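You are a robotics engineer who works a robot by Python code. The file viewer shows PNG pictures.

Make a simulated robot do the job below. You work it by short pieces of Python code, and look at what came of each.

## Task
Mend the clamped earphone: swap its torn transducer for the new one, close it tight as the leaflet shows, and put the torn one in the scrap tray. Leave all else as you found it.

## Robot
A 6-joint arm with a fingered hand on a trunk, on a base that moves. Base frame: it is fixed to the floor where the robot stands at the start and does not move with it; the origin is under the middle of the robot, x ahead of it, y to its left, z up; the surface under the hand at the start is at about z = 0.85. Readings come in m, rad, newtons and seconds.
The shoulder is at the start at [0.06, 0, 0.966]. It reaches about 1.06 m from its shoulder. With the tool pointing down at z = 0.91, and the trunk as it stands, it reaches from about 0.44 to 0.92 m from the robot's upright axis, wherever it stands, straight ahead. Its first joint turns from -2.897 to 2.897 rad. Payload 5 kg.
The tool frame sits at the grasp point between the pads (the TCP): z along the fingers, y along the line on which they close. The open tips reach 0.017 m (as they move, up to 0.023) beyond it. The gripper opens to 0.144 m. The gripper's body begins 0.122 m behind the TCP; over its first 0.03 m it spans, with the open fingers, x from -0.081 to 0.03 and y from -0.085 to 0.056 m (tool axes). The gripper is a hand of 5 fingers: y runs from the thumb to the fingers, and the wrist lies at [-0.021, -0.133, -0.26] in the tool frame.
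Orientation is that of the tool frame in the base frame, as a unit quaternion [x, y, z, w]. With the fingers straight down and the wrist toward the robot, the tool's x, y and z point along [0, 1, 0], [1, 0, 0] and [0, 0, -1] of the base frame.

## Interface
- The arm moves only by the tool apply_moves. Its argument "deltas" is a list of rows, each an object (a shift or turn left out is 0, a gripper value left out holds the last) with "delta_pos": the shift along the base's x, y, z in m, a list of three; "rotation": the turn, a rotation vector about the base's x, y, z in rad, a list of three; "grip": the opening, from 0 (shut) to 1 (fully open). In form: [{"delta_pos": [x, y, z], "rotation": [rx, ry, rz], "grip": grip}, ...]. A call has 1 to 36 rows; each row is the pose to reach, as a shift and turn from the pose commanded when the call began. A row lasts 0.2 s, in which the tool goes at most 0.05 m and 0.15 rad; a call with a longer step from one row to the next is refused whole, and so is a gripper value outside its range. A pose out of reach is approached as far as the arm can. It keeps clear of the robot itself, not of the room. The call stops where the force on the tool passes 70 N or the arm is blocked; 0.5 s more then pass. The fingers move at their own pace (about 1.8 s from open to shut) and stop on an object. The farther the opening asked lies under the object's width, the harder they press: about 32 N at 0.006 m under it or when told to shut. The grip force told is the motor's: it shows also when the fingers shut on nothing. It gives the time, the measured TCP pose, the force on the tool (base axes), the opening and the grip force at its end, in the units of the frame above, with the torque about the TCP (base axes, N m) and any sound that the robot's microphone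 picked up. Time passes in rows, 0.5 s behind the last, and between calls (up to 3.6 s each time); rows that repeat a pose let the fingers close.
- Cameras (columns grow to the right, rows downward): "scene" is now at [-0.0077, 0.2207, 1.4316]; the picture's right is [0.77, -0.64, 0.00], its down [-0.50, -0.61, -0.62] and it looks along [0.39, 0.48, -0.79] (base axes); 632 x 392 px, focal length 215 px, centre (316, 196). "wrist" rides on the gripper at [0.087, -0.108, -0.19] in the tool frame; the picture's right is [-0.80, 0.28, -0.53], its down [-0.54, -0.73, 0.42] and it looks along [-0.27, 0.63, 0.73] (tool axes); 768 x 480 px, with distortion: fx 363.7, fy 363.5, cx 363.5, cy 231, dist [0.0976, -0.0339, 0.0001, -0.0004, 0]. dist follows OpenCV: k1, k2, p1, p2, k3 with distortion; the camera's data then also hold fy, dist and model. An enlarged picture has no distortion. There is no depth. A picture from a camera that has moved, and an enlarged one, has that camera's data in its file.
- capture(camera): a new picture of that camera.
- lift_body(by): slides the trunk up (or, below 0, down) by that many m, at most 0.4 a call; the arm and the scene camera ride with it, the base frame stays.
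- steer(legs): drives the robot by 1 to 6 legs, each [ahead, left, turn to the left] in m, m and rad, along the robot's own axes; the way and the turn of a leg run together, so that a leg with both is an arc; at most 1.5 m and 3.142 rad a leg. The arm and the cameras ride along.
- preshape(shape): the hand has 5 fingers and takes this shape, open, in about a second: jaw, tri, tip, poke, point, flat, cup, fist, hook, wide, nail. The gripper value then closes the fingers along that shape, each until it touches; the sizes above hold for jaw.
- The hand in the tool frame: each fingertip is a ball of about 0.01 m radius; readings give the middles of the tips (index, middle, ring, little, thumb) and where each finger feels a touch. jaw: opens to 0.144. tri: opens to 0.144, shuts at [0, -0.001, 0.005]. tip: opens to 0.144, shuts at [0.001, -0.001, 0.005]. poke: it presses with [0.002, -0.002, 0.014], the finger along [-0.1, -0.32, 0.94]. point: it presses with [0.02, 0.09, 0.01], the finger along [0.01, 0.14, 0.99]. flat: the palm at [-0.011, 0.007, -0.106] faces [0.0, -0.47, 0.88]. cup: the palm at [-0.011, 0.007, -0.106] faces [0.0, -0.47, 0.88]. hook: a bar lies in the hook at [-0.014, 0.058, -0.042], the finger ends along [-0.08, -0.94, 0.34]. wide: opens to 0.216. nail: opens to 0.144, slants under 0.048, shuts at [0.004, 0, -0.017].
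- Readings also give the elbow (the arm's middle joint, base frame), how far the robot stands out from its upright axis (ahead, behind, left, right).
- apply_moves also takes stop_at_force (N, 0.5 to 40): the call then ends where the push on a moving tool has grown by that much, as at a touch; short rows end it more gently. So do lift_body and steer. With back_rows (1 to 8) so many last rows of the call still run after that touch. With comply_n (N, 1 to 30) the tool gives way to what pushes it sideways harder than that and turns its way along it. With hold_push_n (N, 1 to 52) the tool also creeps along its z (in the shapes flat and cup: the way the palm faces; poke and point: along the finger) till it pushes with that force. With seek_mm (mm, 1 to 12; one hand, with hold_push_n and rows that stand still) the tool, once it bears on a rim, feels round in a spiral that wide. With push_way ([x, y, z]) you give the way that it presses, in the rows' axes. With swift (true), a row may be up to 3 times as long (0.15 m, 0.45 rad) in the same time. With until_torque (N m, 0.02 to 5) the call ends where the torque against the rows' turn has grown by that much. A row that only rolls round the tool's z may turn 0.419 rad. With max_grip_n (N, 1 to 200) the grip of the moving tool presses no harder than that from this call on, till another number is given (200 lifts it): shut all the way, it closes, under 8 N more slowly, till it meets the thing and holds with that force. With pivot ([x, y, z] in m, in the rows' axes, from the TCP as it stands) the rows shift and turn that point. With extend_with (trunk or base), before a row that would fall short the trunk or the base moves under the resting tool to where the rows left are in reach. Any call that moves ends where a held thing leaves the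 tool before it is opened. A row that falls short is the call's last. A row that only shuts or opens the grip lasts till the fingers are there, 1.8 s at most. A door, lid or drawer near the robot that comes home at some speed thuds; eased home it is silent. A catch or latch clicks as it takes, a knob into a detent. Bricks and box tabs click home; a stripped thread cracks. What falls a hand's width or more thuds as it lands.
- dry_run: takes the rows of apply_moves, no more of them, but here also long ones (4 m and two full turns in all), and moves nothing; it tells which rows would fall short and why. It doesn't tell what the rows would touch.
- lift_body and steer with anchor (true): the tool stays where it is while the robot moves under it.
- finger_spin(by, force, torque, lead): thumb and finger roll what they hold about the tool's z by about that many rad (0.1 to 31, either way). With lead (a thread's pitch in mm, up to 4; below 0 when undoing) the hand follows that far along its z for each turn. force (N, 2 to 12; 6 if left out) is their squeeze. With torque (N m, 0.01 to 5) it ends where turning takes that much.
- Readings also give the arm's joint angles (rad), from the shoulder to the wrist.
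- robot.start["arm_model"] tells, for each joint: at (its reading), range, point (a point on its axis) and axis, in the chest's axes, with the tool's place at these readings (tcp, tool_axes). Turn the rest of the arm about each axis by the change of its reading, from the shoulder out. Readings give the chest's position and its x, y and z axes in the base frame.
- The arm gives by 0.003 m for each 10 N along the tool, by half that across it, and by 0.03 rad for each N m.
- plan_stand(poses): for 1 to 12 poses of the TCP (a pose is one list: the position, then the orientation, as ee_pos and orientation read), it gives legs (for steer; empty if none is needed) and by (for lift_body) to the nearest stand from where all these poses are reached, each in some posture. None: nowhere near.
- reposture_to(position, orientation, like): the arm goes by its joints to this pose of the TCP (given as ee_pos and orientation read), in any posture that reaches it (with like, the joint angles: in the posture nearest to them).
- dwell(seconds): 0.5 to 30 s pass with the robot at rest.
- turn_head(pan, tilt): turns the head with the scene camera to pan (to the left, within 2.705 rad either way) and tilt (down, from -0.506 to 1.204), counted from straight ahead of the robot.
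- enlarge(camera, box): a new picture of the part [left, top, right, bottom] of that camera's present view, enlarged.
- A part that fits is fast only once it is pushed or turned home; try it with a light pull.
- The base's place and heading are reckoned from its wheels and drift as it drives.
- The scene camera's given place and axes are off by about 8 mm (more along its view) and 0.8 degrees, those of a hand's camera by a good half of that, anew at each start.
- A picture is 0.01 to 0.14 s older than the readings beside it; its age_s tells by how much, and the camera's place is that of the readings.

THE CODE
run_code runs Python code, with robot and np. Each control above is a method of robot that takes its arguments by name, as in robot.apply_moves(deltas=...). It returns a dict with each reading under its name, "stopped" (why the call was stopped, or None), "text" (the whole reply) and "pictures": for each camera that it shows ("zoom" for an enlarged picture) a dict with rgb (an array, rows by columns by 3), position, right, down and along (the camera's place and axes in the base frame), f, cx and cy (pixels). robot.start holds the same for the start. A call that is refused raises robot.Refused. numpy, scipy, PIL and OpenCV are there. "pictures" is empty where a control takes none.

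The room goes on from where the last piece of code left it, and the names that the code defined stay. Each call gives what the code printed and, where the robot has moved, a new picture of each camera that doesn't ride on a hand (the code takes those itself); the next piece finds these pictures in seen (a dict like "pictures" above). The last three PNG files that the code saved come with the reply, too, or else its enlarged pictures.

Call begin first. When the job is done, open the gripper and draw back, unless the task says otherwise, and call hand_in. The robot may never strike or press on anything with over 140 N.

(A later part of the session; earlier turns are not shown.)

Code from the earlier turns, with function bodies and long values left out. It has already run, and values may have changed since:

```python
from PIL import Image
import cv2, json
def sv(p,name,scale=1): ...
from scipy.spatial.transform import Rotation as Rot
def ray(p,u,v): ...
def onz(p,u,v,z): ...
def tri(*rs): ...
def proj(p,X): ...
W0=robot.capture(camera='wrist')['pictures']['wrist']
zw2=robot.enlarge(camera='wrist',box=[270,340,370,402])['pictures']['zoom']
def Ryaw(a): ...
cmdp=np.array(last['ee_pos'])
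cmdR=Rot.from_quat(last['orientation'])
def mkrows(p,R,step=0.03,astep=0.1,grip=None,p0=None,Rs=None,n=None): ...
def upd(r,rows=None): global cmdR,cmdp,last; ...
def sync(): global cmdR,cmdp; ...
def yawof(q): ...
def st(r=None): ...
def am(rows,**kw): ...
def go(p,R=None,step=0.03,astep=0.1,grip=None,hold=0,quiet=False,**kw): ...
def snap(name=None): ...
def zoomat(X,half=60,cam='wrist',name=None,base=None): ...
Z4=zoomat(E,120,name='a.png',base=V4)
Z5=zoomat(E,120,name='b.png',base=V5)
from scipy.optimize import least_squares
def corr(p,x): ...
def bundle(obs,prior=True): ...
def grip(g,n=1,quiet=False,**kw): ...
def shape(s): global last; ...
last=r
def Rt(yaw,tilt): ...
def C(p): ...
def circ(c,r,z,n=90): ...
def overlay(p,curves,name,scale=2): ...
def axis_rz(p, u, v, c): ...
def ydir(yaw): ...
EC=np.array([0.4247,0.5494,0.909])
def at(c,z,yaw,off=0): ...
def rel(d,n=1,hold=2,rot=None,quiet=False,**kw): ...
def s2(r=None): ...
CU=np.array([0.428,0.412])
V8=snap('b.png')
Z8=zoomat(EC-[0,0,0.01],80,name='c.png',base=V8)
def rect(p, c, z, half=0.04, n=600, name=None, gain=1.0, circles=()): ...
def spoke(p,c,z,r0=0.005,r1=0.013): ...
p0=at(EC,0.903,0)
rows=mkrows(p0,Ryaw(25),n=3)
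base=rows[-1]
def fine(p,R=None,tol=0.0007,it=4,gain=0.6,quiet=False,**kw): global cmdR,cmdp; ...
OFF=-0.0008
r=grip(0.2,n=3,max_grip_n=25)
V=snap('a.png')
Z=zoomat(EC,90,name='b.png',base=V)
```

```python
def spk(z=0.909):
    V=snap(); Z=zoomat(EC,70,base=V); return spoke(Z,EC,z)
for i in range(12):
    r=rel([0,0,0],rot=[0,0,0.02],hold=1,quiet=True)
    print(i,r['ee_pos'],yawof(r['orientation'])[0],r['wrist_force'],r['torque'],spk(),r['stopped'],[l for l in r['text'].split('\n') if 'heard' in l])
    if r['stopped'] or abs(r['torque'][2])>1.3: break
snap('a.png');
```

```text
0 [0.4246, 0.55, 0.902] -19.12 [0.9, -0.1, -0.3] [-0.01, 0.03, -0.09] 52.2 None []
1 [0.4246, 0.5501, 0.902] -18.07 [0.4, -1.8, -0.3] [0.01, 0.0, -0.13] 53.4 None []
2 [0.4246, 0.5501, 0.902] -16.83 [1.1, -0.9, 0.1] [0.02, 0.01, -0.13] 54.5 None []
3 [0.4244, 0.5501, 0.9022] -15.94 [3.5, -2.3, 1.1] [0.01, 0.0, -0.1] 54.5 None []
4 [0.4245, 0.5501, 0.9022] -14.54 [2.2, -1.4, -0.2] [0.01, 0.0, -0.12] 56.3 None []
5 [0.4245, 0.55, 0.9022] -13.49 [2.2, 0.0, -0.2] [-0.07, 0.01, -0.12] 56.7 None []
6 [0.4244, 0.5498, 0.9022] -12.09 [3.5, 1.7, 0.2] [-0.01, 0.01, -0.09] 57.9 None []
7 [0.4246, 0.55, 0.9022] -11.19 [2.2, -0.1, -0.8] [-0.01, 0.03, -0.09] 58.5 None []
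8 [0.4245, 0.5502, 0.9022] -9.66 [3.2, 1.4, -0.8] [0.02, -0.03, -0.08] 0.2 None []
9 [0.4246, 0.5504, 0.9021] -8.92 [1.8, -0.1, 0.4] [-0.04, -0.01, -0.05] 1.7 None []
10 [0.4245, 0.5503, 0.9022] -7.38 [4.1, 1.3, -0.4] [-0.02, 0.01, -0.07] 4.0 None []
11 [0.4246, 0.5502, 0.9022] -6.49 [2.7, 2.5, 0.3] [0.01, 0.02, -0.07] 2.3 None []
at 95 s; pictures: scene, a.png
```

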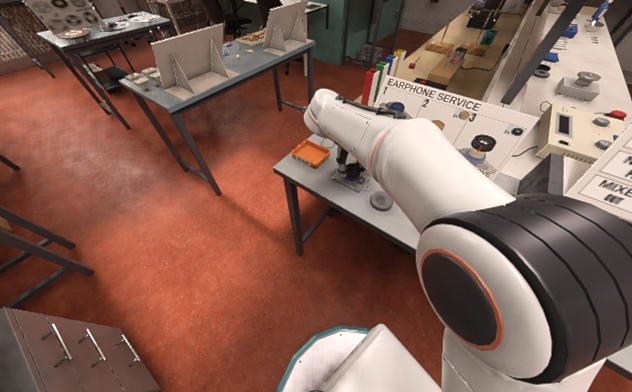

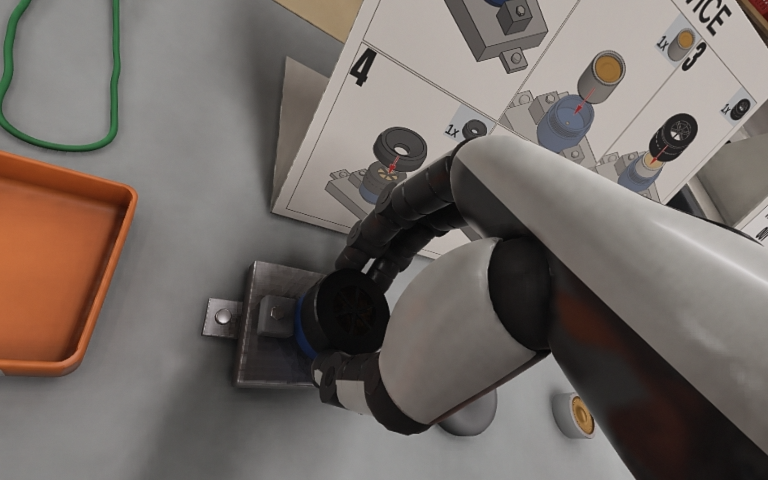

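```python
def cy(): return yawof(cmdR.as_quat())[0]
def turn(dyaw,dz=0,stepdeg=5,hold=1,**kw):
    y0=cy(); n=int(np.ceil(abs(dyaw)/stepdeg)); rows=[]
    for i in range(1,n+1):
        y=y0+dyaw*i/n
        d=OFF*(ydir(y)-ydir(y0))+np.array([0,0,dz*i/n])
        rows.append({'delta_pos':d.tolist(),'rotation':[0,0,float(np.radians(dyaw*i/n))]})
    rows+=[rows[-1]]*hold
    return am(rows,**kw)
def log(extra=''):
    r=last
    print(r['ee_pos'],yawof(r['orientation'])[0],r.get('mean force',r['wrist_force']),r['torque'],r['opening'],extra,r['stopped'],[l for l in r['text'].split('\n') if 'heard' in l])
grip(0.2,max_grip_n=15)
for i in range(7):
    r=turn(15,hold=2); log(spk())
    if r['stopped'] or np.abs(r['mean force']).max()>15: break
snap('a.png');
```

```text
pos [0.4246, 0.55, 0.9023] yaw -6.49 [ 0.0055 -0.0031] F [3.6, 0.6, 0.7] T [0.01, 0.0, -0.07] open 0.0465 gf 16.3 stop None
[0.4251, 0.5502, 0.9024] 8.67 [2.13, 1.73, -0.3] [-0.01, 0.02, -0.05] 0.0472 17.2 None []
[0.4258, 0.5503, 0.9012] 23.67 [2.64, 2.27, -0.05] [0.01, -0.02, -0.04] 0.0472 35.7 None []
[0.4261, 0.5504, 0.9013] 38.66 [1.6, 2.97, 0.41] [0.03, -0.07, -0.06] 0.0472 52.0 None []
[0.4254, 0.5504, 0.9021] 53.64 [1.81, 3.6, 0.18] [-0.01, -0.06, -0.03] 0.0474 5.8 None []
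[0.4254, 0.5506, 0.9022] 68.68 [2.64, 2.89, 0.48] [0.08, -0.07, -0.04] 0.0474 14.7 None []
[0.4254, 0.5509, 0.9022] 83.58 [2.26, 4.59, -0.09] [0.07, -0.02, -0.05] 0.0475 34.4 None []
[0.426, 0.5509, 0.9018] 98.72 [0.59, 4.71, 0.89] [-0.05, -0.04, -0.06] 0.0472 49.9 None []
at 104 s; pictures: scene, a.png
```

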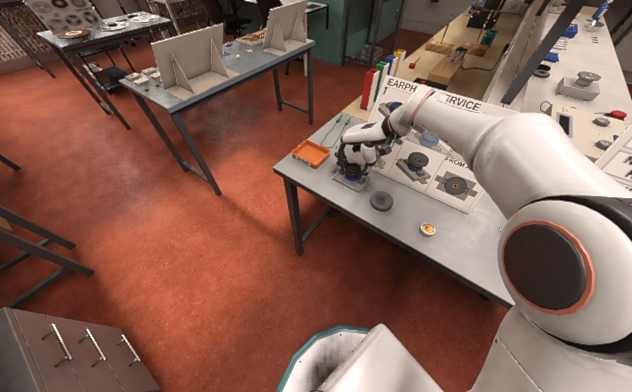

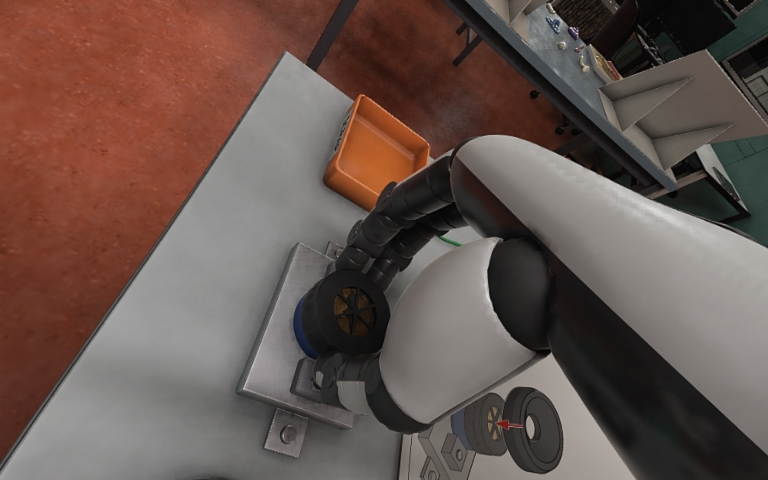

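```python
EC2=np.array([0.4252,0.5504,0.909]); OFF=0.0
total=119.0
def regrip(yaw,z,g=15):
    global cmdp,cmdR
    r=am([{'grip':0.42},{'grip':0.52},{'grip':0.52}])
    sync()
    go(at(EC2,z,yaw),yaw,astep=0.14,hold=1,quiet=True)
    fine(at(EC2,z,yaw),yaw,quiet=True)
    r=grip(0.2,n=2,max_grip_n=g,quiet=True); log('gripped '+str(spk()))
regrip(-20,0.903)
r=rel([0,0,0.002],quiet=True); log('pull')
for i in range(6):
    r=turn(20,dz=0.0001,hold=2); total+=20; log((total,spk()))
    if r['stopped'] or np.abs(r['mean force']).max()>15: break
snap('a.png');
```

```text
[0.4253, 0.5504, 0.903] -19.95 [1.07, -0.39, 0.24] [0.0, 0.01, -0.06] 0.0453 gripped 52.1 None []
[0.4254, 0.5505, 0.903] -19.95 [1.32, -0.46, -2.04] [0.01, 0.05, -0.03] 0.0464 pull None []
[0.4254, 0.551, 0.9032] 0.08 [2.42, -0.62, -4.65] [-0.04, 0.03, -0.02] 0.0465 (139.0, 9.6) None []
[0.4255, 0.5512, 0.9043] 20.04 [2.75, -0.66, -5.35] [-0.05, 0.04, -0.06] 0.0465 (159.0, 33.5) None []
[0.4255, 0.5512, 0.9045] 40.35 [3.07, 1.33, -5.26] [0.0, -0.02, -0.02] 0.0465 (179.0, 51.0) None []
[0.4257, 0.5515, 0.9047] 60.2 [1.84, 2.2, -5.45] [-0.03, -0.04, -0.03] 0.0465 (199.0, 11.7) None []
[0.4253, 0.5518, 0.9041] 80.02 [1.12, 2.46, -5.37] [0.0, -0.03, 0.0] 0.0465 (219.0, 30.1) None []
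[0.4251, 0.5521, 0.9041] 99.87 [0.38, 2.35, -3.4] [-0.02, -0.03, -0.03] 0.0466 (239.0, 48.1) None []
at 122 s; pictures: scene, a.png
```

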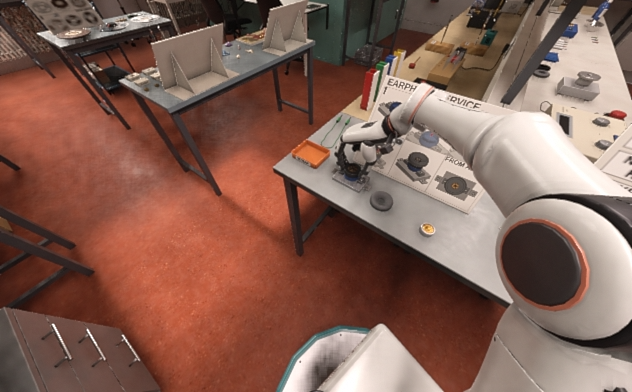

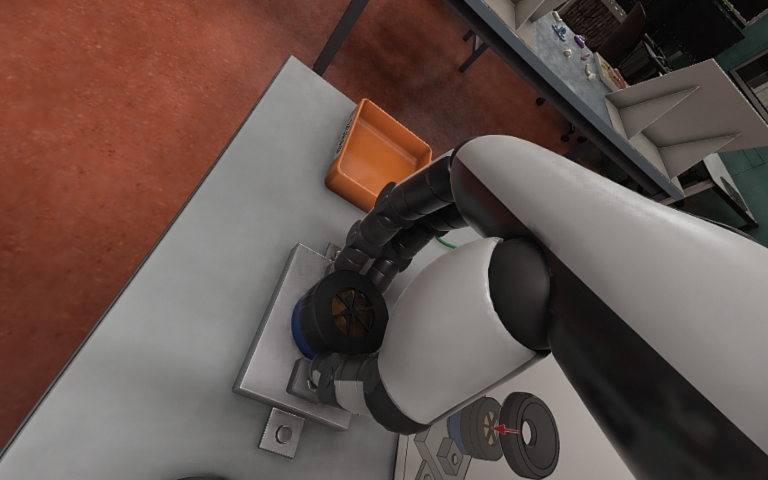

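```python
def unscrew_stroke(z):
    global total
    regrip(-20,z)
    r=rel([0,0,0.0018],quiet=True); log('pull')
    for i in range(6):
        r=turn(20,dz=0.0001,hold=2); total+=20; log((total,spk(z+0.006)))
        if r['stopped'] or np.abs(r['mean force']).max()>15: return 'stop'
        if r['mean force'][2]>-1.0:
            r=rel([0,0,0.0015],quiet=True); log('test')
            if r['mean force'][2]>-1.0: return 'free'
    return 'on'
EC2=np.array([0.4254,0.5508,0.909])
for z in [0.9035,0.904]:
    res=unscrew_stroke(z); print(res)
    if res!='on': break
snap('a.png');
```

```text
[0.4255, 0.552, 0.9022] -19.79 [-0.08, 0.33, 0.12] [0.04, 0.01, -0.05] 0.0489 gripped 51.1 None []
[0.4257, 0.5524, 0.9027] -19.79 [-0.2, 1.24, -3.0] [0.02, 0.02, 0.0] 0.0483 pull None []
[0.426, 0.5524, 0.9035] 0.08 [0.0, 1.89, -3.75] [-0.01, 0.03, -0.07] 0.0484 (259.0, 7.3) None []
[0.425, 0.5513, 0.9033] 19.79 [0.47, 4.0, -3.78] [-0.01, -0.06, -0.03] 0.0479 (279.0, 24.4) None []
[0.4238, 0.5526, 0.9041] 40.1 [-2.43, 2.98, -2.3] [-0.02, 0.04, -0.02] 0.0462 (299.0, 50.8) None []
[0.4235, 0.5524, 0.9043] 59.87 [-3.18, 3.44, -2.44] [0.04, 0.0, -0.07] 0.046 (319.0, 7.4) None []
[0.4242, 0.5505, 0.9059] 80.02 [-3.01, 3.39, -1.97] [0.02, 0.01, -0.04] 0.0458 (339.0, 26.3) None []
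[0.424, 0.5502, 0.9059] 99.98 [-3.45, 3.43, -2.07] [-0.03, 0.01, -0.02] 0.0462 (359.0, 49.3) None []
on
[0.4251, 0.5505, 0.9014] -19.95 [0.34, 0.37, -0.11] [0.0, -0.03, -0.02] 0.0496 gripped 50.2 None []
[0.4251, 0.5506, 0.9016] -19.95 [0.64, -0.45, -2.62] [-0.03, -0.02, -0.06] 0.0493 pull None []
[0.4246, 0.5494, 0.9027] 0.32 [1.83, 2.05, -5.14] [0.01, -0.05, -0.02] 0.0487 (379.0, 8.6) None []
[0.4249, 0.5498, 0.9029] 20.11 [0.08, 0.88, -5.22] [0.01, -0.08, -0.05] 0.0486 (399.0, 24.1) None []
[0.4257, 0.5526, 0.9044] 40.2 [-0.32, 0.92, -6.08] [-0.03, 0.05, -0.07] 0.0473 (419.0, 51.3) None []
[0.4258, 0.5527, 0.9046] 60.2 [-2.44, 1.33, -4.41] [-0.03, 0.02, -0.01] 0.0472 (439.0, 11.2) None []
[0.4258, 0.5527, 0.9048] 80.36 [-1.87, 1.3, -3.69] [0.01, 0.01, -0.04] 0.0472 (459.0, 29.2) None []
[0.4251, 0.5504, 0.9042] 99.98 [-2.53, 0.75, -3.61] [0.05, -0.03, 0.0] 0.0472 (479.0, 48.1) None []
on
at 158 s; pictures: scene, a.png
```

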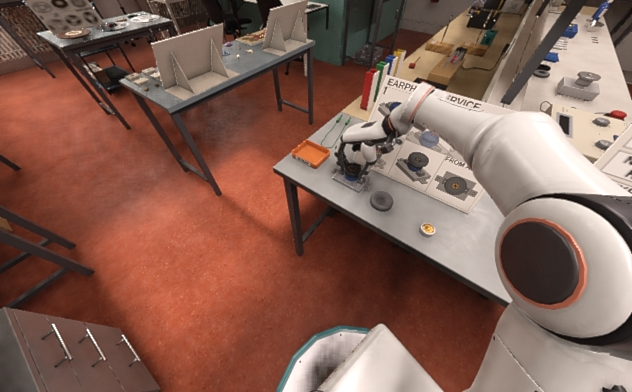

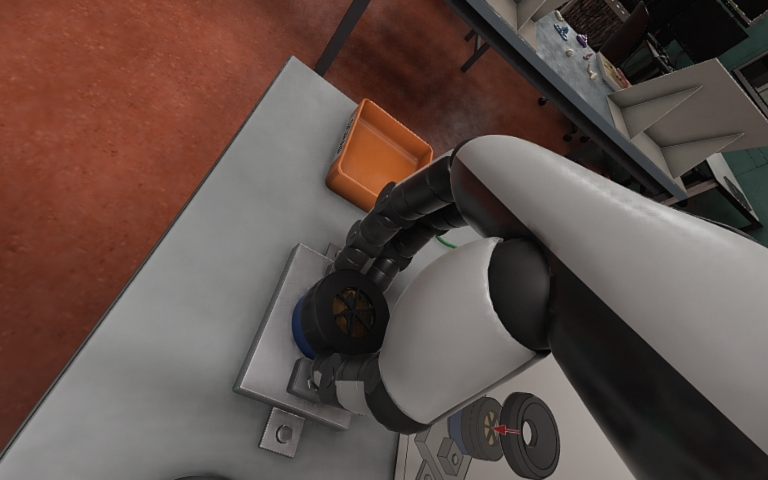

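```python
EC2=np.array([0.4251,0.5506,0.909])
for z in [0.9045,0.905]:
    res=unscrew_stroke(z); print(res)
    if res!='on': break
V=snap('a.png'); Z=zoomat(EC,90,name='b.png',base=V)
```

```text
[0.4246, 0.5503, 0.9047] -20.11 [0.46, 0.4, 0.04] [0.0, 0.0, 0.0] 0.0489 gripped 50.7 None []
[0.4246, 0.5504, 0.905] -20.11 [0.55, -0.31, -2.98] [0.03, 0.0, 0.04] 0.0488 pull None []
[0.4246, 0.5501, 0.9052] 0.32 [1.4, 1.53, -3.83] [0.0, 0.06, -0.06] 0.0482 (499.0, 8.9) None []
[0.4245, 0.5493, 0.9043] 19.79 [1.15, 4.71, -4.59] [0.07, -0.04, 0.0] 0.0486 (519.0, 27.3) None []
[0.4245, 0.5514, 0.9048] 39.95 [-0.38, 2.16, -4.38] [-0.05, 0.06, -0.04] 0.0479 (539.0, 53.7) None []
[0.4244, 0.5514, 0.905] 60.09 [-3.16, 2.83, -2.54] [0.03, 0.0, 0.01] 0.0473 (559.0, 11.9) None []
[0.4244, 0.5511, 0.9052] 80.24 [-1.6, 4.32, -4.44] [0.06, 0.01, -0.01] 0.0473 (579.0, 30.0) None []
[0.4245, 0.551, 0.9053] 100.33 [-2.47, 2.65, -2.01] [0.04, 0.03, 0.01] 0.0473 (599.0, 49.7) None []
on
[0.4242, 0.551, 0.9042] -20.2 [0.25, -0.97, -0.07] [0.0, -0.02, -0.04] 0.0489 gripped 47.3 None []
[0.4245, 0.5508, 0.9045] -20.2 [-0.96, -0.15, -2.67] [0.01, 0.03, 0.01] 0.0483 pull None []
[0.4247, 0.5508, 0.9047] -0.32 [-0.27, -1.15, -3.95] [0.01, 0.04, -0.01] 0.0483 (619.0, 8.6) None []
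[0.4246, 0.55, 0.9052] 19.7 [0.13, -0.78, -4.18] [-0.01, 0.0, -0.04] 0.0482 (639.0, 27.3) None []
[0.4248, 0.5502, 0.9054] 39.84 [-0.71, 1.2, -4.0] [0.01, -0.06, -0.01] 0.0488 (659.0, 49.2) None []
[0.4248, 0.5505, 0.9056] 59.98 [0.44, 1.23, -3.73] [0.03, -0.01, -0.03] 0.0488 (679.0, 7.6) None []
[0.4243, 0.5509, 0.9058] 80.02 [-0.75, -0.01, -3.68] [0.04, 0.0, -0.01] 0.0488 (699.0, 29.9) None []
[0.4242, 0.5508, 0.9061] 99.87 [-2.5, 0.47, -2.08] [-0.02, 0.0, 0.03] 0.0476 (719.0, 47.3) None []
on
at 195 s; pictures: scene, a.png, b.png
```

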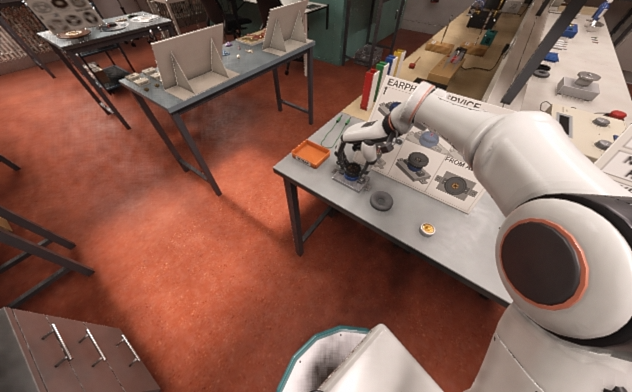

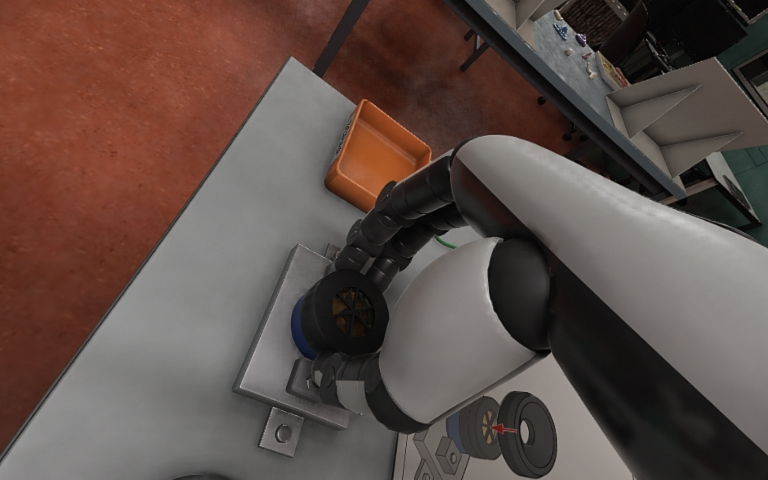

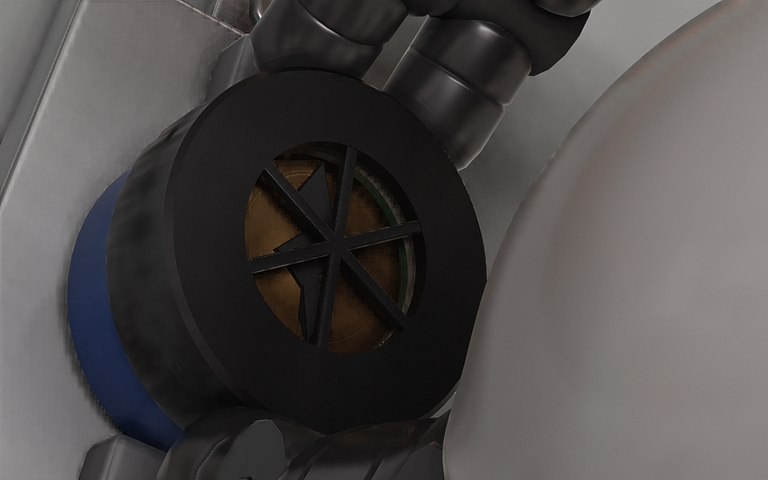

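```python
EC2=np.array([0.4248,0.5506,0.909])
for z in [0.9055,0.906]:
    res=unscrew_stroke(z); print(res)
    if res!='on': break
V=snap('a.png'); Z=zoomat(EC,90,name='b.png',base=V)
```

```text
[0.4249, 0.5512, 0.9052] -19.79 [0.28, -0.2, 0.2] [0.0, 0.04, -0.04] 0.0494 gripped 50.6 None []
[0.4245, 0.5511, 0.9056] -19.79 [0.68, 0.12, -3.21] [-0.03, -0.02, 0.0] 0.0487 pull None []
[0.4237, 0.5499, 0.9057] 0.32 [-0.54, 0.83, -4.0] [-0.01, -0.02, 0.0] 0.0483 (739.0, 9.2) None []
[0.4237, 0.5497, 0.906] 20.04 [2.51, 1.97, -5.09] [0.02, -0.04, -0.01] 0.0482 (759.0, 27.5) None []
[0.4241, 0.5502, 0.9062] 40.46 [0.24, 3.82, -5.07] [0.07, -0.07, -0.02] 0.0482 (779.0, 49.9) None []
[0.4257, 0.5497, 0.9061] 60.45 [1.51, 3.49, -5.72] [0.08, -0.06, -0.01] 0.0479 (799.0, 12.1) None []
[0.4257, 0.5502, 0.9063] 80.24 [1.56, 2.83, -4.58] [0.02, 0.03, -0.01] 0.0478 (819.0, 31.5) None []
[0.426, 0.5503, 0.9067] 99.98 [1.76, 4.39, -3.02] [0.07, 0.0, -0.04] 0.0478 (839.0, 49.3) None []
on
[0.4245, 0.5518, 0.9057] -20.2 [0.3, -0.32, 0.25] [-0.01, -0.04, -0.04] 0.0489 gripped 0.5 None []
[0.4246, 0.552, 0.906] -20.2 [-1.34, -1.47, -2.49] [-0.01, 0.0, -0.04] 0.0485 pull None []
[0.4247, 0.5519, 0.9062] 0.16 [0.2, -1.93, -4.32] [0.03, -0.03, -0.04] 0.0483 (859.0, 10.4) None []
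[0.425, 0.5505, 0.9052] 19.95 [1.2, -0.92, -4.73] [0.02, -0.06, -0.03] 0.0481 (879.0, 31.0) None []
[0.4251, 0.5505, 0.9056] 40.31 [2.45, 1.37, -6.15] [0.03, -0.11, -0.03] 0.048 (899.0, 47.8) None []
[0.4259, 0.5518, 0.9072] 60.2 [0.52, 1.65, -4.41] [0.05, -0.03, 0.0] 0.048 (919.0, 13.2) None []
[0.4257, 0.5521, 0.9074] 80.13 [1.07, 2.99, -4.55] [0.02, -0.03, -0.03] 0.0478 (939.0, 30.5) None []
[0.4254, 0.5522, 0.9077] 100.21 [-0.33, 2.24, -2.89] [0.01, -0.03, 0.0] 0.0467 (959.0, 48.9) None []
on
at 230 s; pictures: scene, a.png, b.png
```

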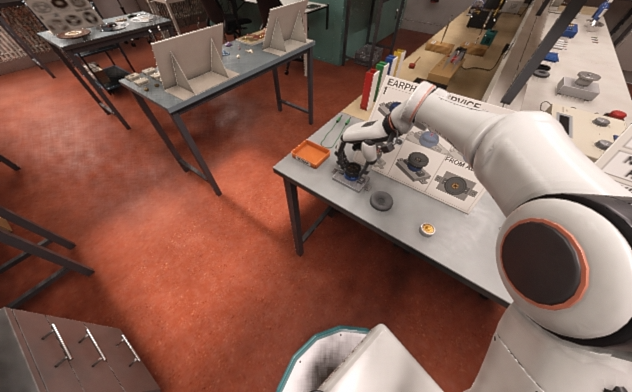

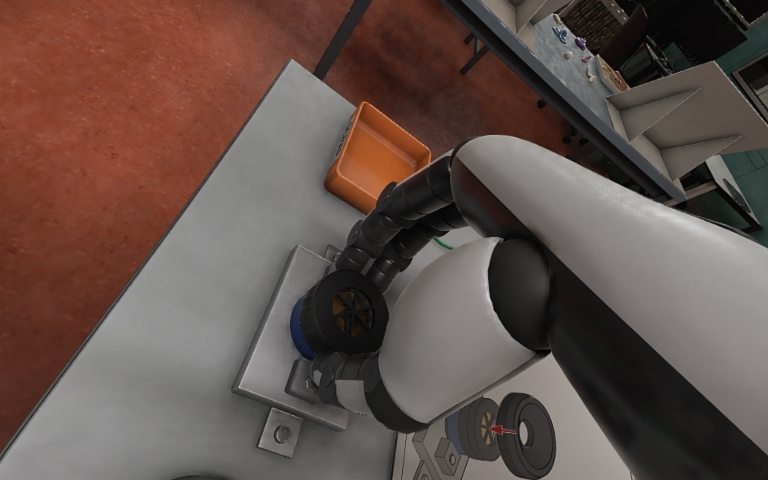

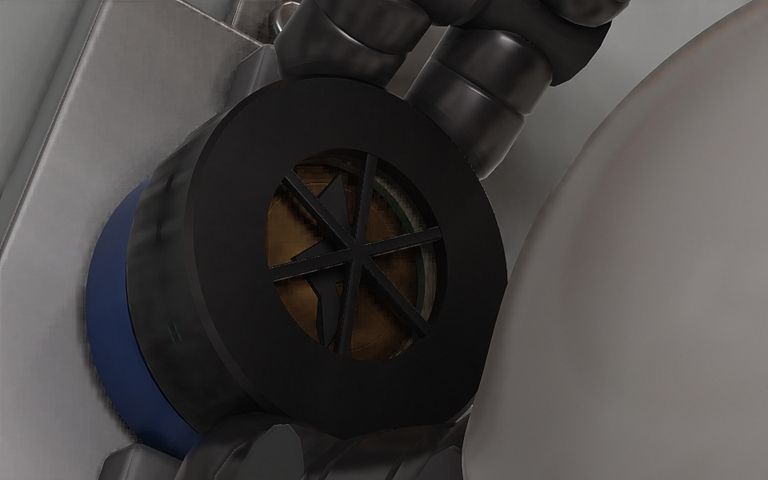

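```python
for z in [0.907,0.9075]:
    res=unscrew_stroke(z); print(res)
    if res!='on': break
V=snap('a.png'); Z=zoomat(EC,90,name='b.png',base=V)
```

```text
[0.4257, 0.5505, 0.9066] -19.95 [0.48, -0.37, 0.08] [-0.04, -0.08, -0.05] 0.0476 gripped 12.2 None []
[0.4256, 0.5506, 0.9069] -19.95 [0.73, -0.82, -2.89] [0.01, -0.1, -0.04] 0.0474 pull None []
[0.4258, 0.5506, 0.907] 0.49 [1.49, 1.2, -2.47] [0.05, -0.1, 0.01] 0.0471 (979.0, 11.6) None []
[0.4259, 0.5504, 0.9073] 20.2 [3.09, 2.19, -4.16] [0.03, -0.13, -0.01] 0.0473 (999.0, 29.8) None []
[0.4245, 0.5504, 0.9066] 40.2 [3.27, 2.48, -4.3] [0.06, -0.08, -0.04] 0.0473 (1019.0, 50.3) None []
[0.4247, 0.5507, 0.9067] 60.46 [2.19, 1.86, -3.97] [0.06, -0.05, 0.01] 0.0471 (1039.0, 14.9) None []
[0.4259, 0.5516, 0.9076] 80.13 [1.5, 2.4, -2.86] [-0.04, -0.01, -0.01] 0.0471 (1059.0, 30.5) None []
[0.4254, 0.5489, 0.9089] 100.1 [-0.8, 0.18, 0.75] [0.02, -0.03, 0.01] 0.0479 (1079.0, 50.4) None []
[0.4242, 0.5503, 0.9104] 100.1 [0.34, 0.02, -0.38] [-0.02, 0.01, -0.05] 0.047 test None []
free
at 248 s; pictures: scene, a.png, b.png
```

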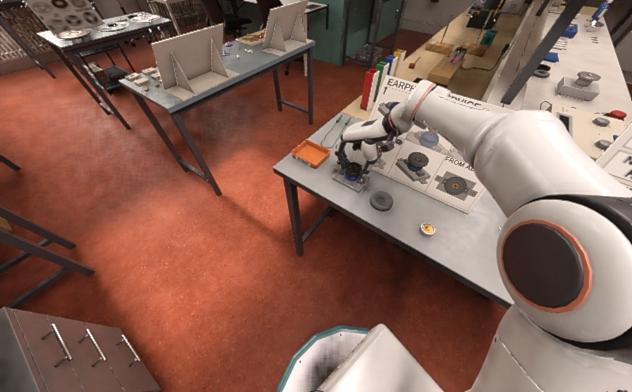

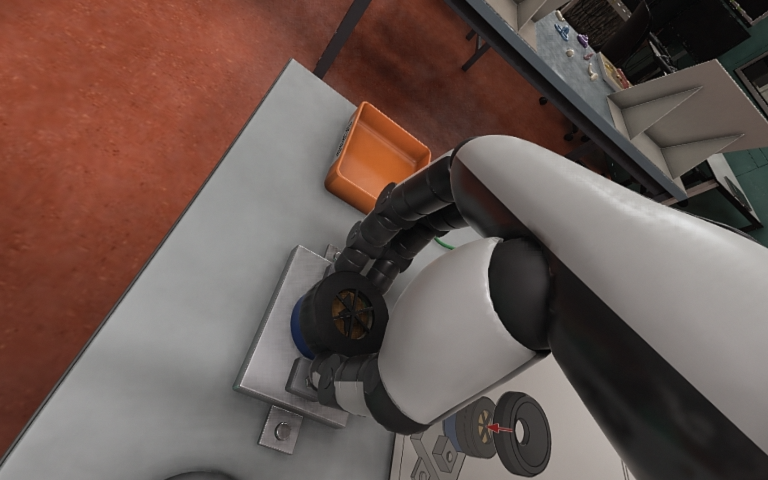

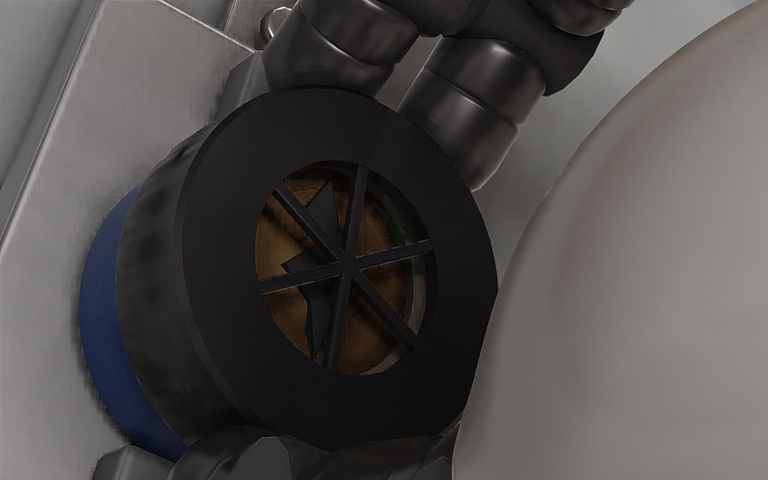

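```python
Zcap_free=Z; Vcap_free=V
r=rel([0,0,0.024],n=8,hold=1,stop_at_force=6); 
V=snap('a.png')
sync()
go(at(EC2,0.965,100),100,step=0.015)
CA=np.array([0.452,0.335])
go(at([0.44,0.45],0.965,0),40,step=0.025)
go(at(CA,0.95,0),20,step=0.025,hold=2)
V9=snap('b.png'); Z9=zoomat(EC-[0,0,0.015],60,name='c.png',base=V9)
```

```text
pos [0.4235, 0.5498, 0.9352] yaw 100.1 F [-0.7, 0.0, -0.5] T [-0.02, 0.01, -0.04] open 0.0471 gf 15.2 stop None []
pos [0.4256, 0.5503, 0.9632] yaw 100.1 [-0.0002  0.002 ] F [-0.1, -0.8, -0.3] T [-0.01, -0.03, 0.0] open 0.0471 gf 15.0 stop None
pos [0.442, 0.4487, 0.9656] yaw 39.95 [-0.0001  0.0045] F [0.0, -0.6, 0.1] T [0.03, 0.01, -0.01] open 0.0471 gf 14.9 stop None
pos [0.4542, 0.3338, 0.9504] yaw 20.2 [0. 0.] F [-0.7, 0.6, 0.1] T [-0.02, -0.01, 0.01] open 0.0471 gf 15.1 stop None
at 256 s; pictures: scene, a.png, b.png, c.png
```

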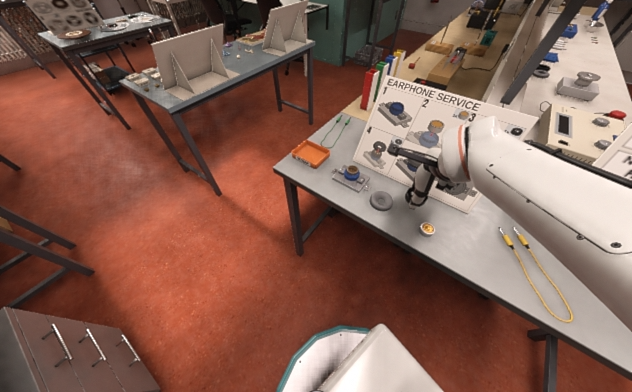

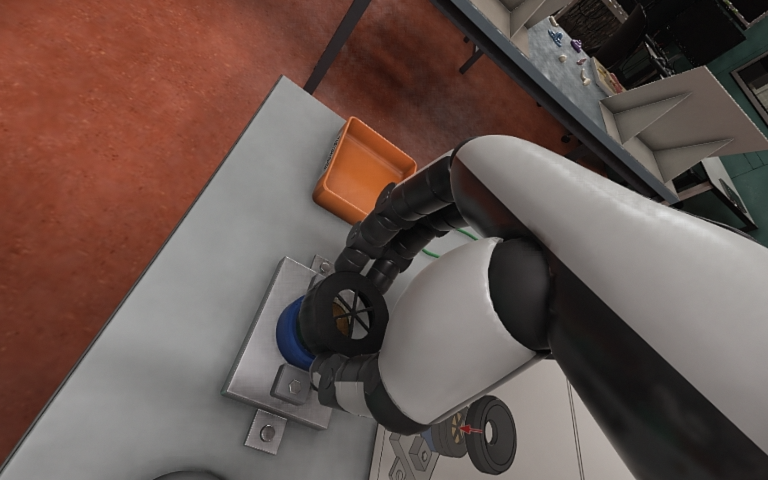

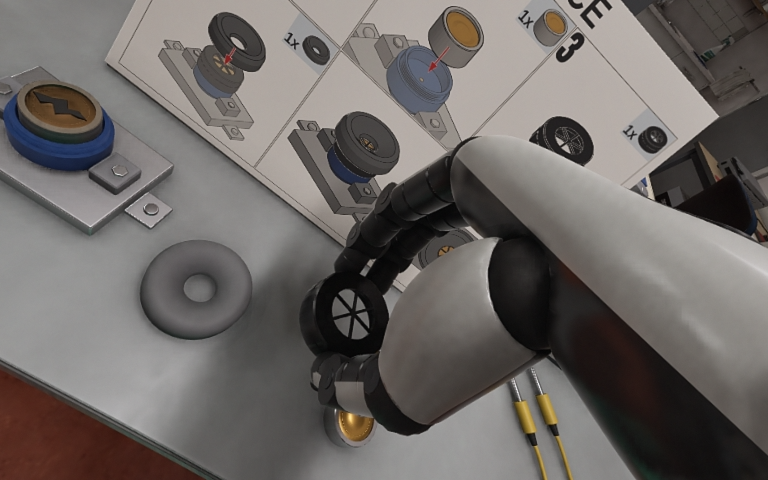

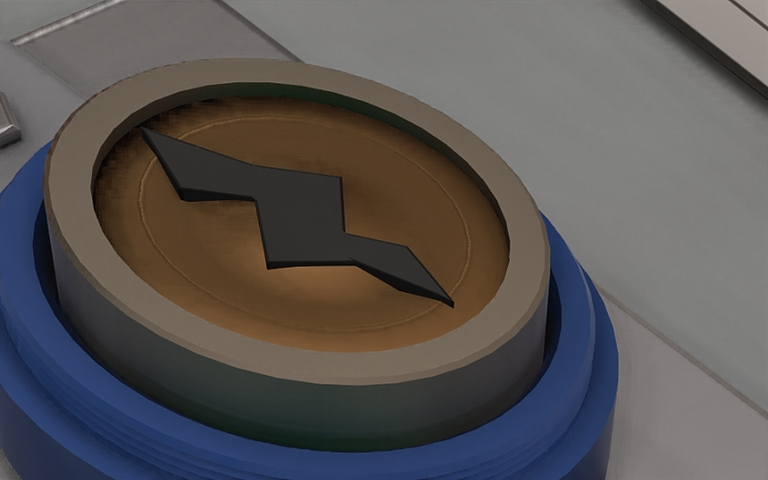

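```python
print('new approx',onz(C(W0),321,372,0.87),'cush',onz(C(V9),197,288,0.862))
go(at(CA,0.88,0),20,step=0.015,hold=2)
r=go(at(CA,0.858,0),20,step=0.001,stop_at_force=3); print(r['text'])
Vcap_held=snap('a.png'); cap_set=dict(pos=np.array(last['ee_pos']),q=last['orientation'])
r=am([{'grip':g} for g in [0.35,0.38,0.42,0.48,0.52]]); s2()
snap('b.png')
go(at(CA,0.94,0),20,step=0.015,hold=2)
V10=snap('c.png')
```

```text
new approx [0.4454 0.2605 0.87  ] cush [0.4257 0.4145 0.862 ]
pos [0.4517, 0.3358, 0.8795] yaw 20.2 [-0.0023 -0.0033] F [0.5, -0.2, -0.5] T [0.02, 0.01, 0.0] open 0.0471 gf 14.9 stop None
pos [0.4511, 0.3349, 0.8672] yaw 20.2 [-0.0023 -0.0033] F [0.4, 0.4, -0.2] T [0.0, -0.01, -0.01] open 0.0471 gf 15.3 stop stopped in row 15: the force on the tool changed by as much as was asked; the commanded pose now lies on the row's line, as far along as the tool got
t: 260.7
ee_pos: [0.4511, 0.3349, 0.8672]
orientation: [0.572, 0.82, -0.002, 0.0]
wrist_force: [0.4, 0.4, -0.2]
torque: [0.0, -0.01, -0.01]
opening: 0.0471
grasp_force: 15.3
shape: tri
fingertips: [[0.0121, 0.0324, 0.0065], [-0.0132, 0.0331, 0.0054], [-0.0356, -0.006, -0.093], [-0.0521, -0.0073, -0.1007], [-0.0001, -0.0382, 0.0042]]
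touch: [[0.0086, 0.0255, 0.0067], [-0.0082, 0.0267, 0.0049], -, -, [-0.0001, -0.0292, 0.0041]]
joint angles: [-0.775, -0.054, 0.0, 2.206, -0.728, 0.531, 0.752]
elbow: [0.0715, 0.0125, 1.3195]
joints allow a turn about the tool's z of: [3.491, 0.0]
trunk travel left (down, up): [-0.375, 0.215]
robot x, y, heading: [-0.0022, 0.0018, 0.001]
stands out: [0.541, 0.319, 0.393, 0.319]
chest position: [0.0004, 0.0003, 0.9653]
chest axes: [[1.0, 0.0, -0.0004], [0.0, 1.0, -0.0011], [0.0004, 0.0011, 1.0]]
head pan, tilt: [0.883, 0.902]
stopped in row 15: the force on the tool changed by as much as was asked; the commanded pose now lies on the row's line, as far along as the tool got
pos [0.4511, 0.3349, 0.8672] yaw 20.2 F [-0.15, 0.03, -0.11] T [0.0, 0.01, 0.02] open 0.0737 gf 0.1 stop None []
pos [0.4534, 0.3348, 0.9402] yaw 19.79 [ 0.0005 -0.0028] F [0.4, -0.2, -0.1] T [-0.01, 0.0, 0.03] open 0.0739 gf 0.0 stop None
at 264 s; pictures: scene, a.png, b.png, c.png
```

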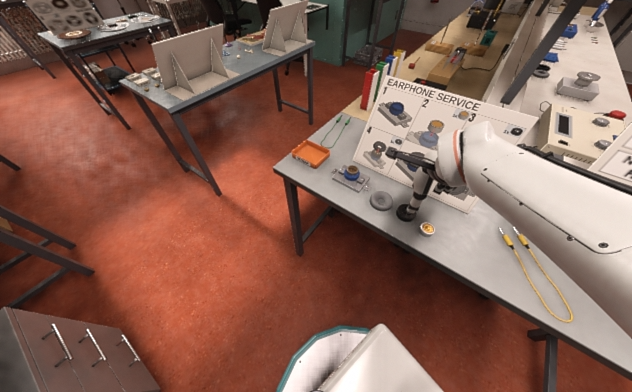

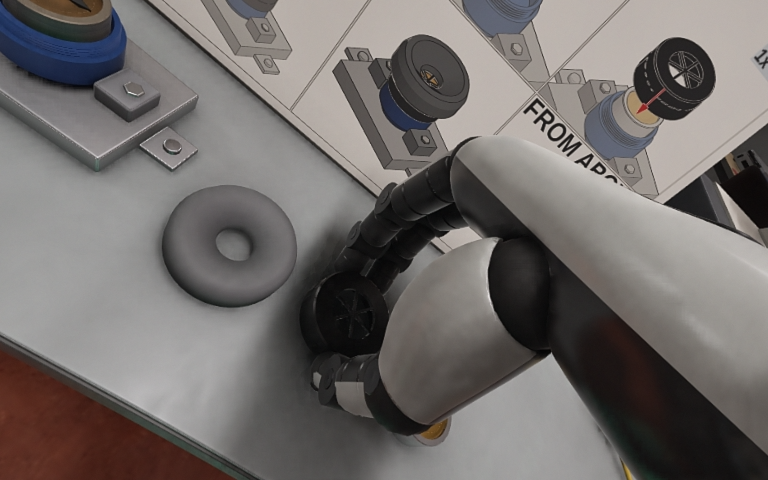

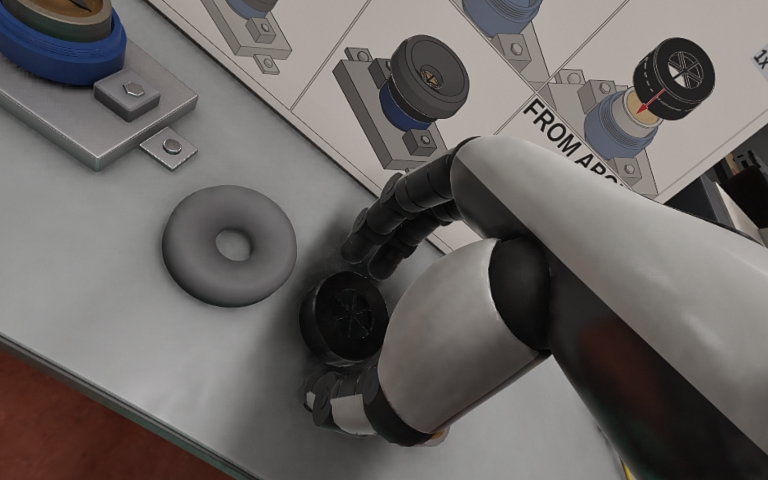

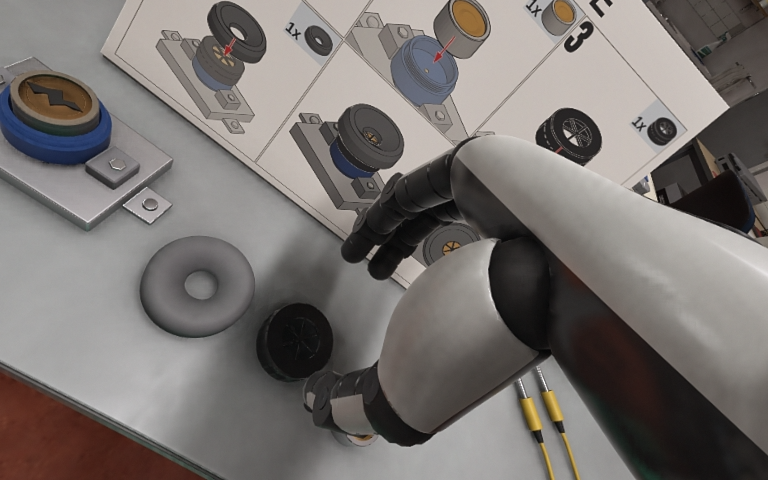

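```python
N0=np.array([0.4454,0.2605,0.87])
go([0.47,0.20,0.94],10,hold=2)
VN1=snap(); ZN1=zoomat(N0,60,name='a.png',base=VN1)
go([0.43,0.42,0.97],30,hold=0)
go([0.42,0.45,0.925],Rt(40,35),hold=2,astep=0.07)
V11=snap(); Z11=zoomat([0.425,0.55,0.888],80,name='b.png',base=V11)
go([0.42,0.47,0.98],30,hold=0,astep=0.07)
go([0.43,0.50,0.96],10,hold=2)
V12=snap(); Z12=zoomat([0.425,0.55,0.895],80,name='c.png',base=V12)
```

```text
pos [0.4704, 0.1985, 0.9412] yaw 9.9 [0.0028 0.0002] F [0.1, -0.1, -0.5] T [-0.01, 0.0, -0.02] open 0.074 gf 0.1 stop None
pos [0.4329, 0.4224, 0.9705] yaw 29.74 [ 0.0049 -0.0075] F [0.7, 0.2, -0.2] T [-0.01, 0.01, 0.02] open 0.074 gf 0.0 stop None
pos [0.4208, 0.4494, 0.9242] yaw 39.86 [0.4376 0.3744] F [-0.3, 0.7, -0.5] T [0.0, -0.01, -0.01] open 0.074 gf 0.1 stop None
pos [0.422, 0.4705, 0.9813] yaw 29.74 [0.0013 0.0062] F [0.4, -0.6, 0.5] T [0.06, -0.01, -0.01] open 0.074 gf 0.1 stop None
pos [0.4339, 0.5017, 0.9611] yaw 9.98 [-0.0018  0.0041] F [0.1, 0.0, 0.9] T [0.0, 0.02, -0.03] open 0.074 gf 0.0 stop None
at 274 s; pictures: scene, a.png, b.png, c.png
```

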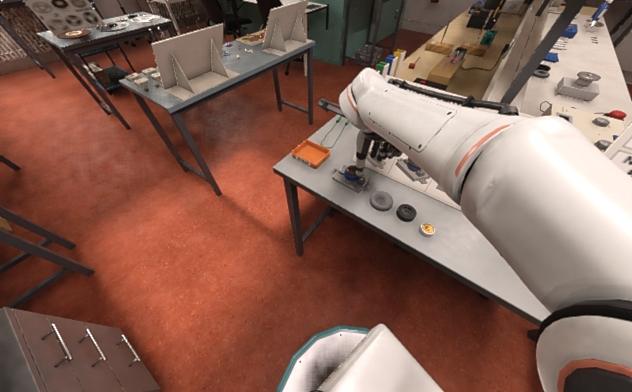

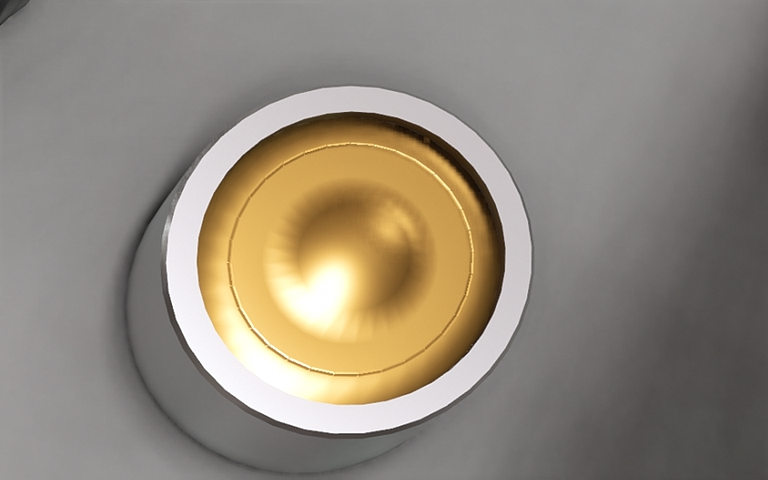

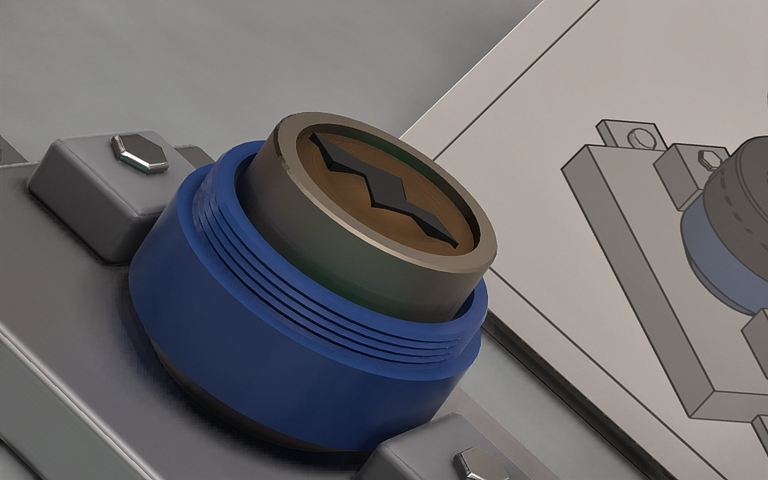

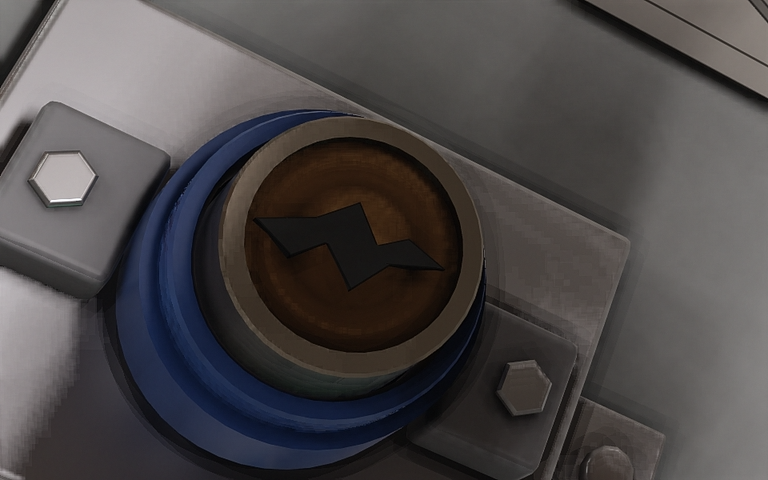

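```python
def fitcirc(sets,x0,fix={}):
    # sets: list of (pic, pts); params cx,cy,z,r
    free=[i for i in range(4) if i not in fix]
    def full(x):
        y=np.array(x0,float); y[free]=x
        for k,v in fix.items(): y[k]=v
        return y
    def res(x):
        y=full(x); out=[]
        for p,pts in sets:
            q=C(p)
            for u,v in pts:
                X=onz(q,u,v,y[2]); out.append(np.linalg.norm(X[:2]-y[:2])-y[3])
        return np.array(out)*1000
    s=least_squares(res,np.array(x0,float)[free],x_scale=0.001)
    return full(s.x),round(float(np.sqrt(np.mean(s.fun**2))),2)
# inner edge of the top ring
print('torn inner',fitcirc([(Z12,[(352,137),(245,243),(462,250),(355,352),(275,168),(432,170),(430,322),(277,320)]),(Z11,[(298,138),(325,123),(400,143),(470,210),(480,240),(445,256),(380,230),(320,180)]),(Z9,[(92,180),(250,82),(510,250),(340,352),(150,100),(420,130),(190,305)])],[0.425,0.55,0.905,0.016]))
print('tear tips',tri(ray(C(Z12),254,219),ray(C(Z11),311,134),ray(C(Z9),141,127)),tri(ray(C(Z12),445,269),ray(C(Z11),459,245),ray(C(Z9),454,303)))
print('hex',onz(C(Z12),63,179,0.8807),onz(C(Z12),524,387,0.8807),onz(C(Z11),140,152,0.8807))
print('new inner',fitcirc([(ZN1,[(352,112),(198,255),(505,255),(345,404),(243,155),(462,155),(458,362),(240,362)]),(zw2,[(410,130),(315,235),(503,240),(412,352),(345,158),(478,165),(345,318),(478,318)])],[0.445,0.26,0.87,0.016]))
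overlay(Z11,[circ(EC2,0.019,0.906),circ(EC2,0.0235,0.895),circ(EC2,0.0205,0.895),circ(EC2,0.027,0.888)],'a.png',1.5)
overlay(Z12,[circ(EC2,0.019,0.906),circ(EC2,0.0235,0.895),circ(EC2,0.0205,0.895),circ(EC2,0.027,0.888)],'b.png',1.5)
```

```text
torn inner (array([0.426 , 0.5487, 0.9059, 0.0163]), 0.54)
tear tips (array([0.4193, 0.5625, 0.9051]), [0.0003, 0.0005, 0.0006]) (array([0.4315, 0.5356, 0.9052]), [0.0003, 0.0005, 0.0006])
hex [0.4159 0.5874 0.8807] [0.4355 0.5103 0.8807] [0.4143 0.5858 0.8807]
new inner (array([0.4495, 0.2578, 0.8695, 0.0165]), 0.65)
at 274 s; pictures: a.png, b.png
```

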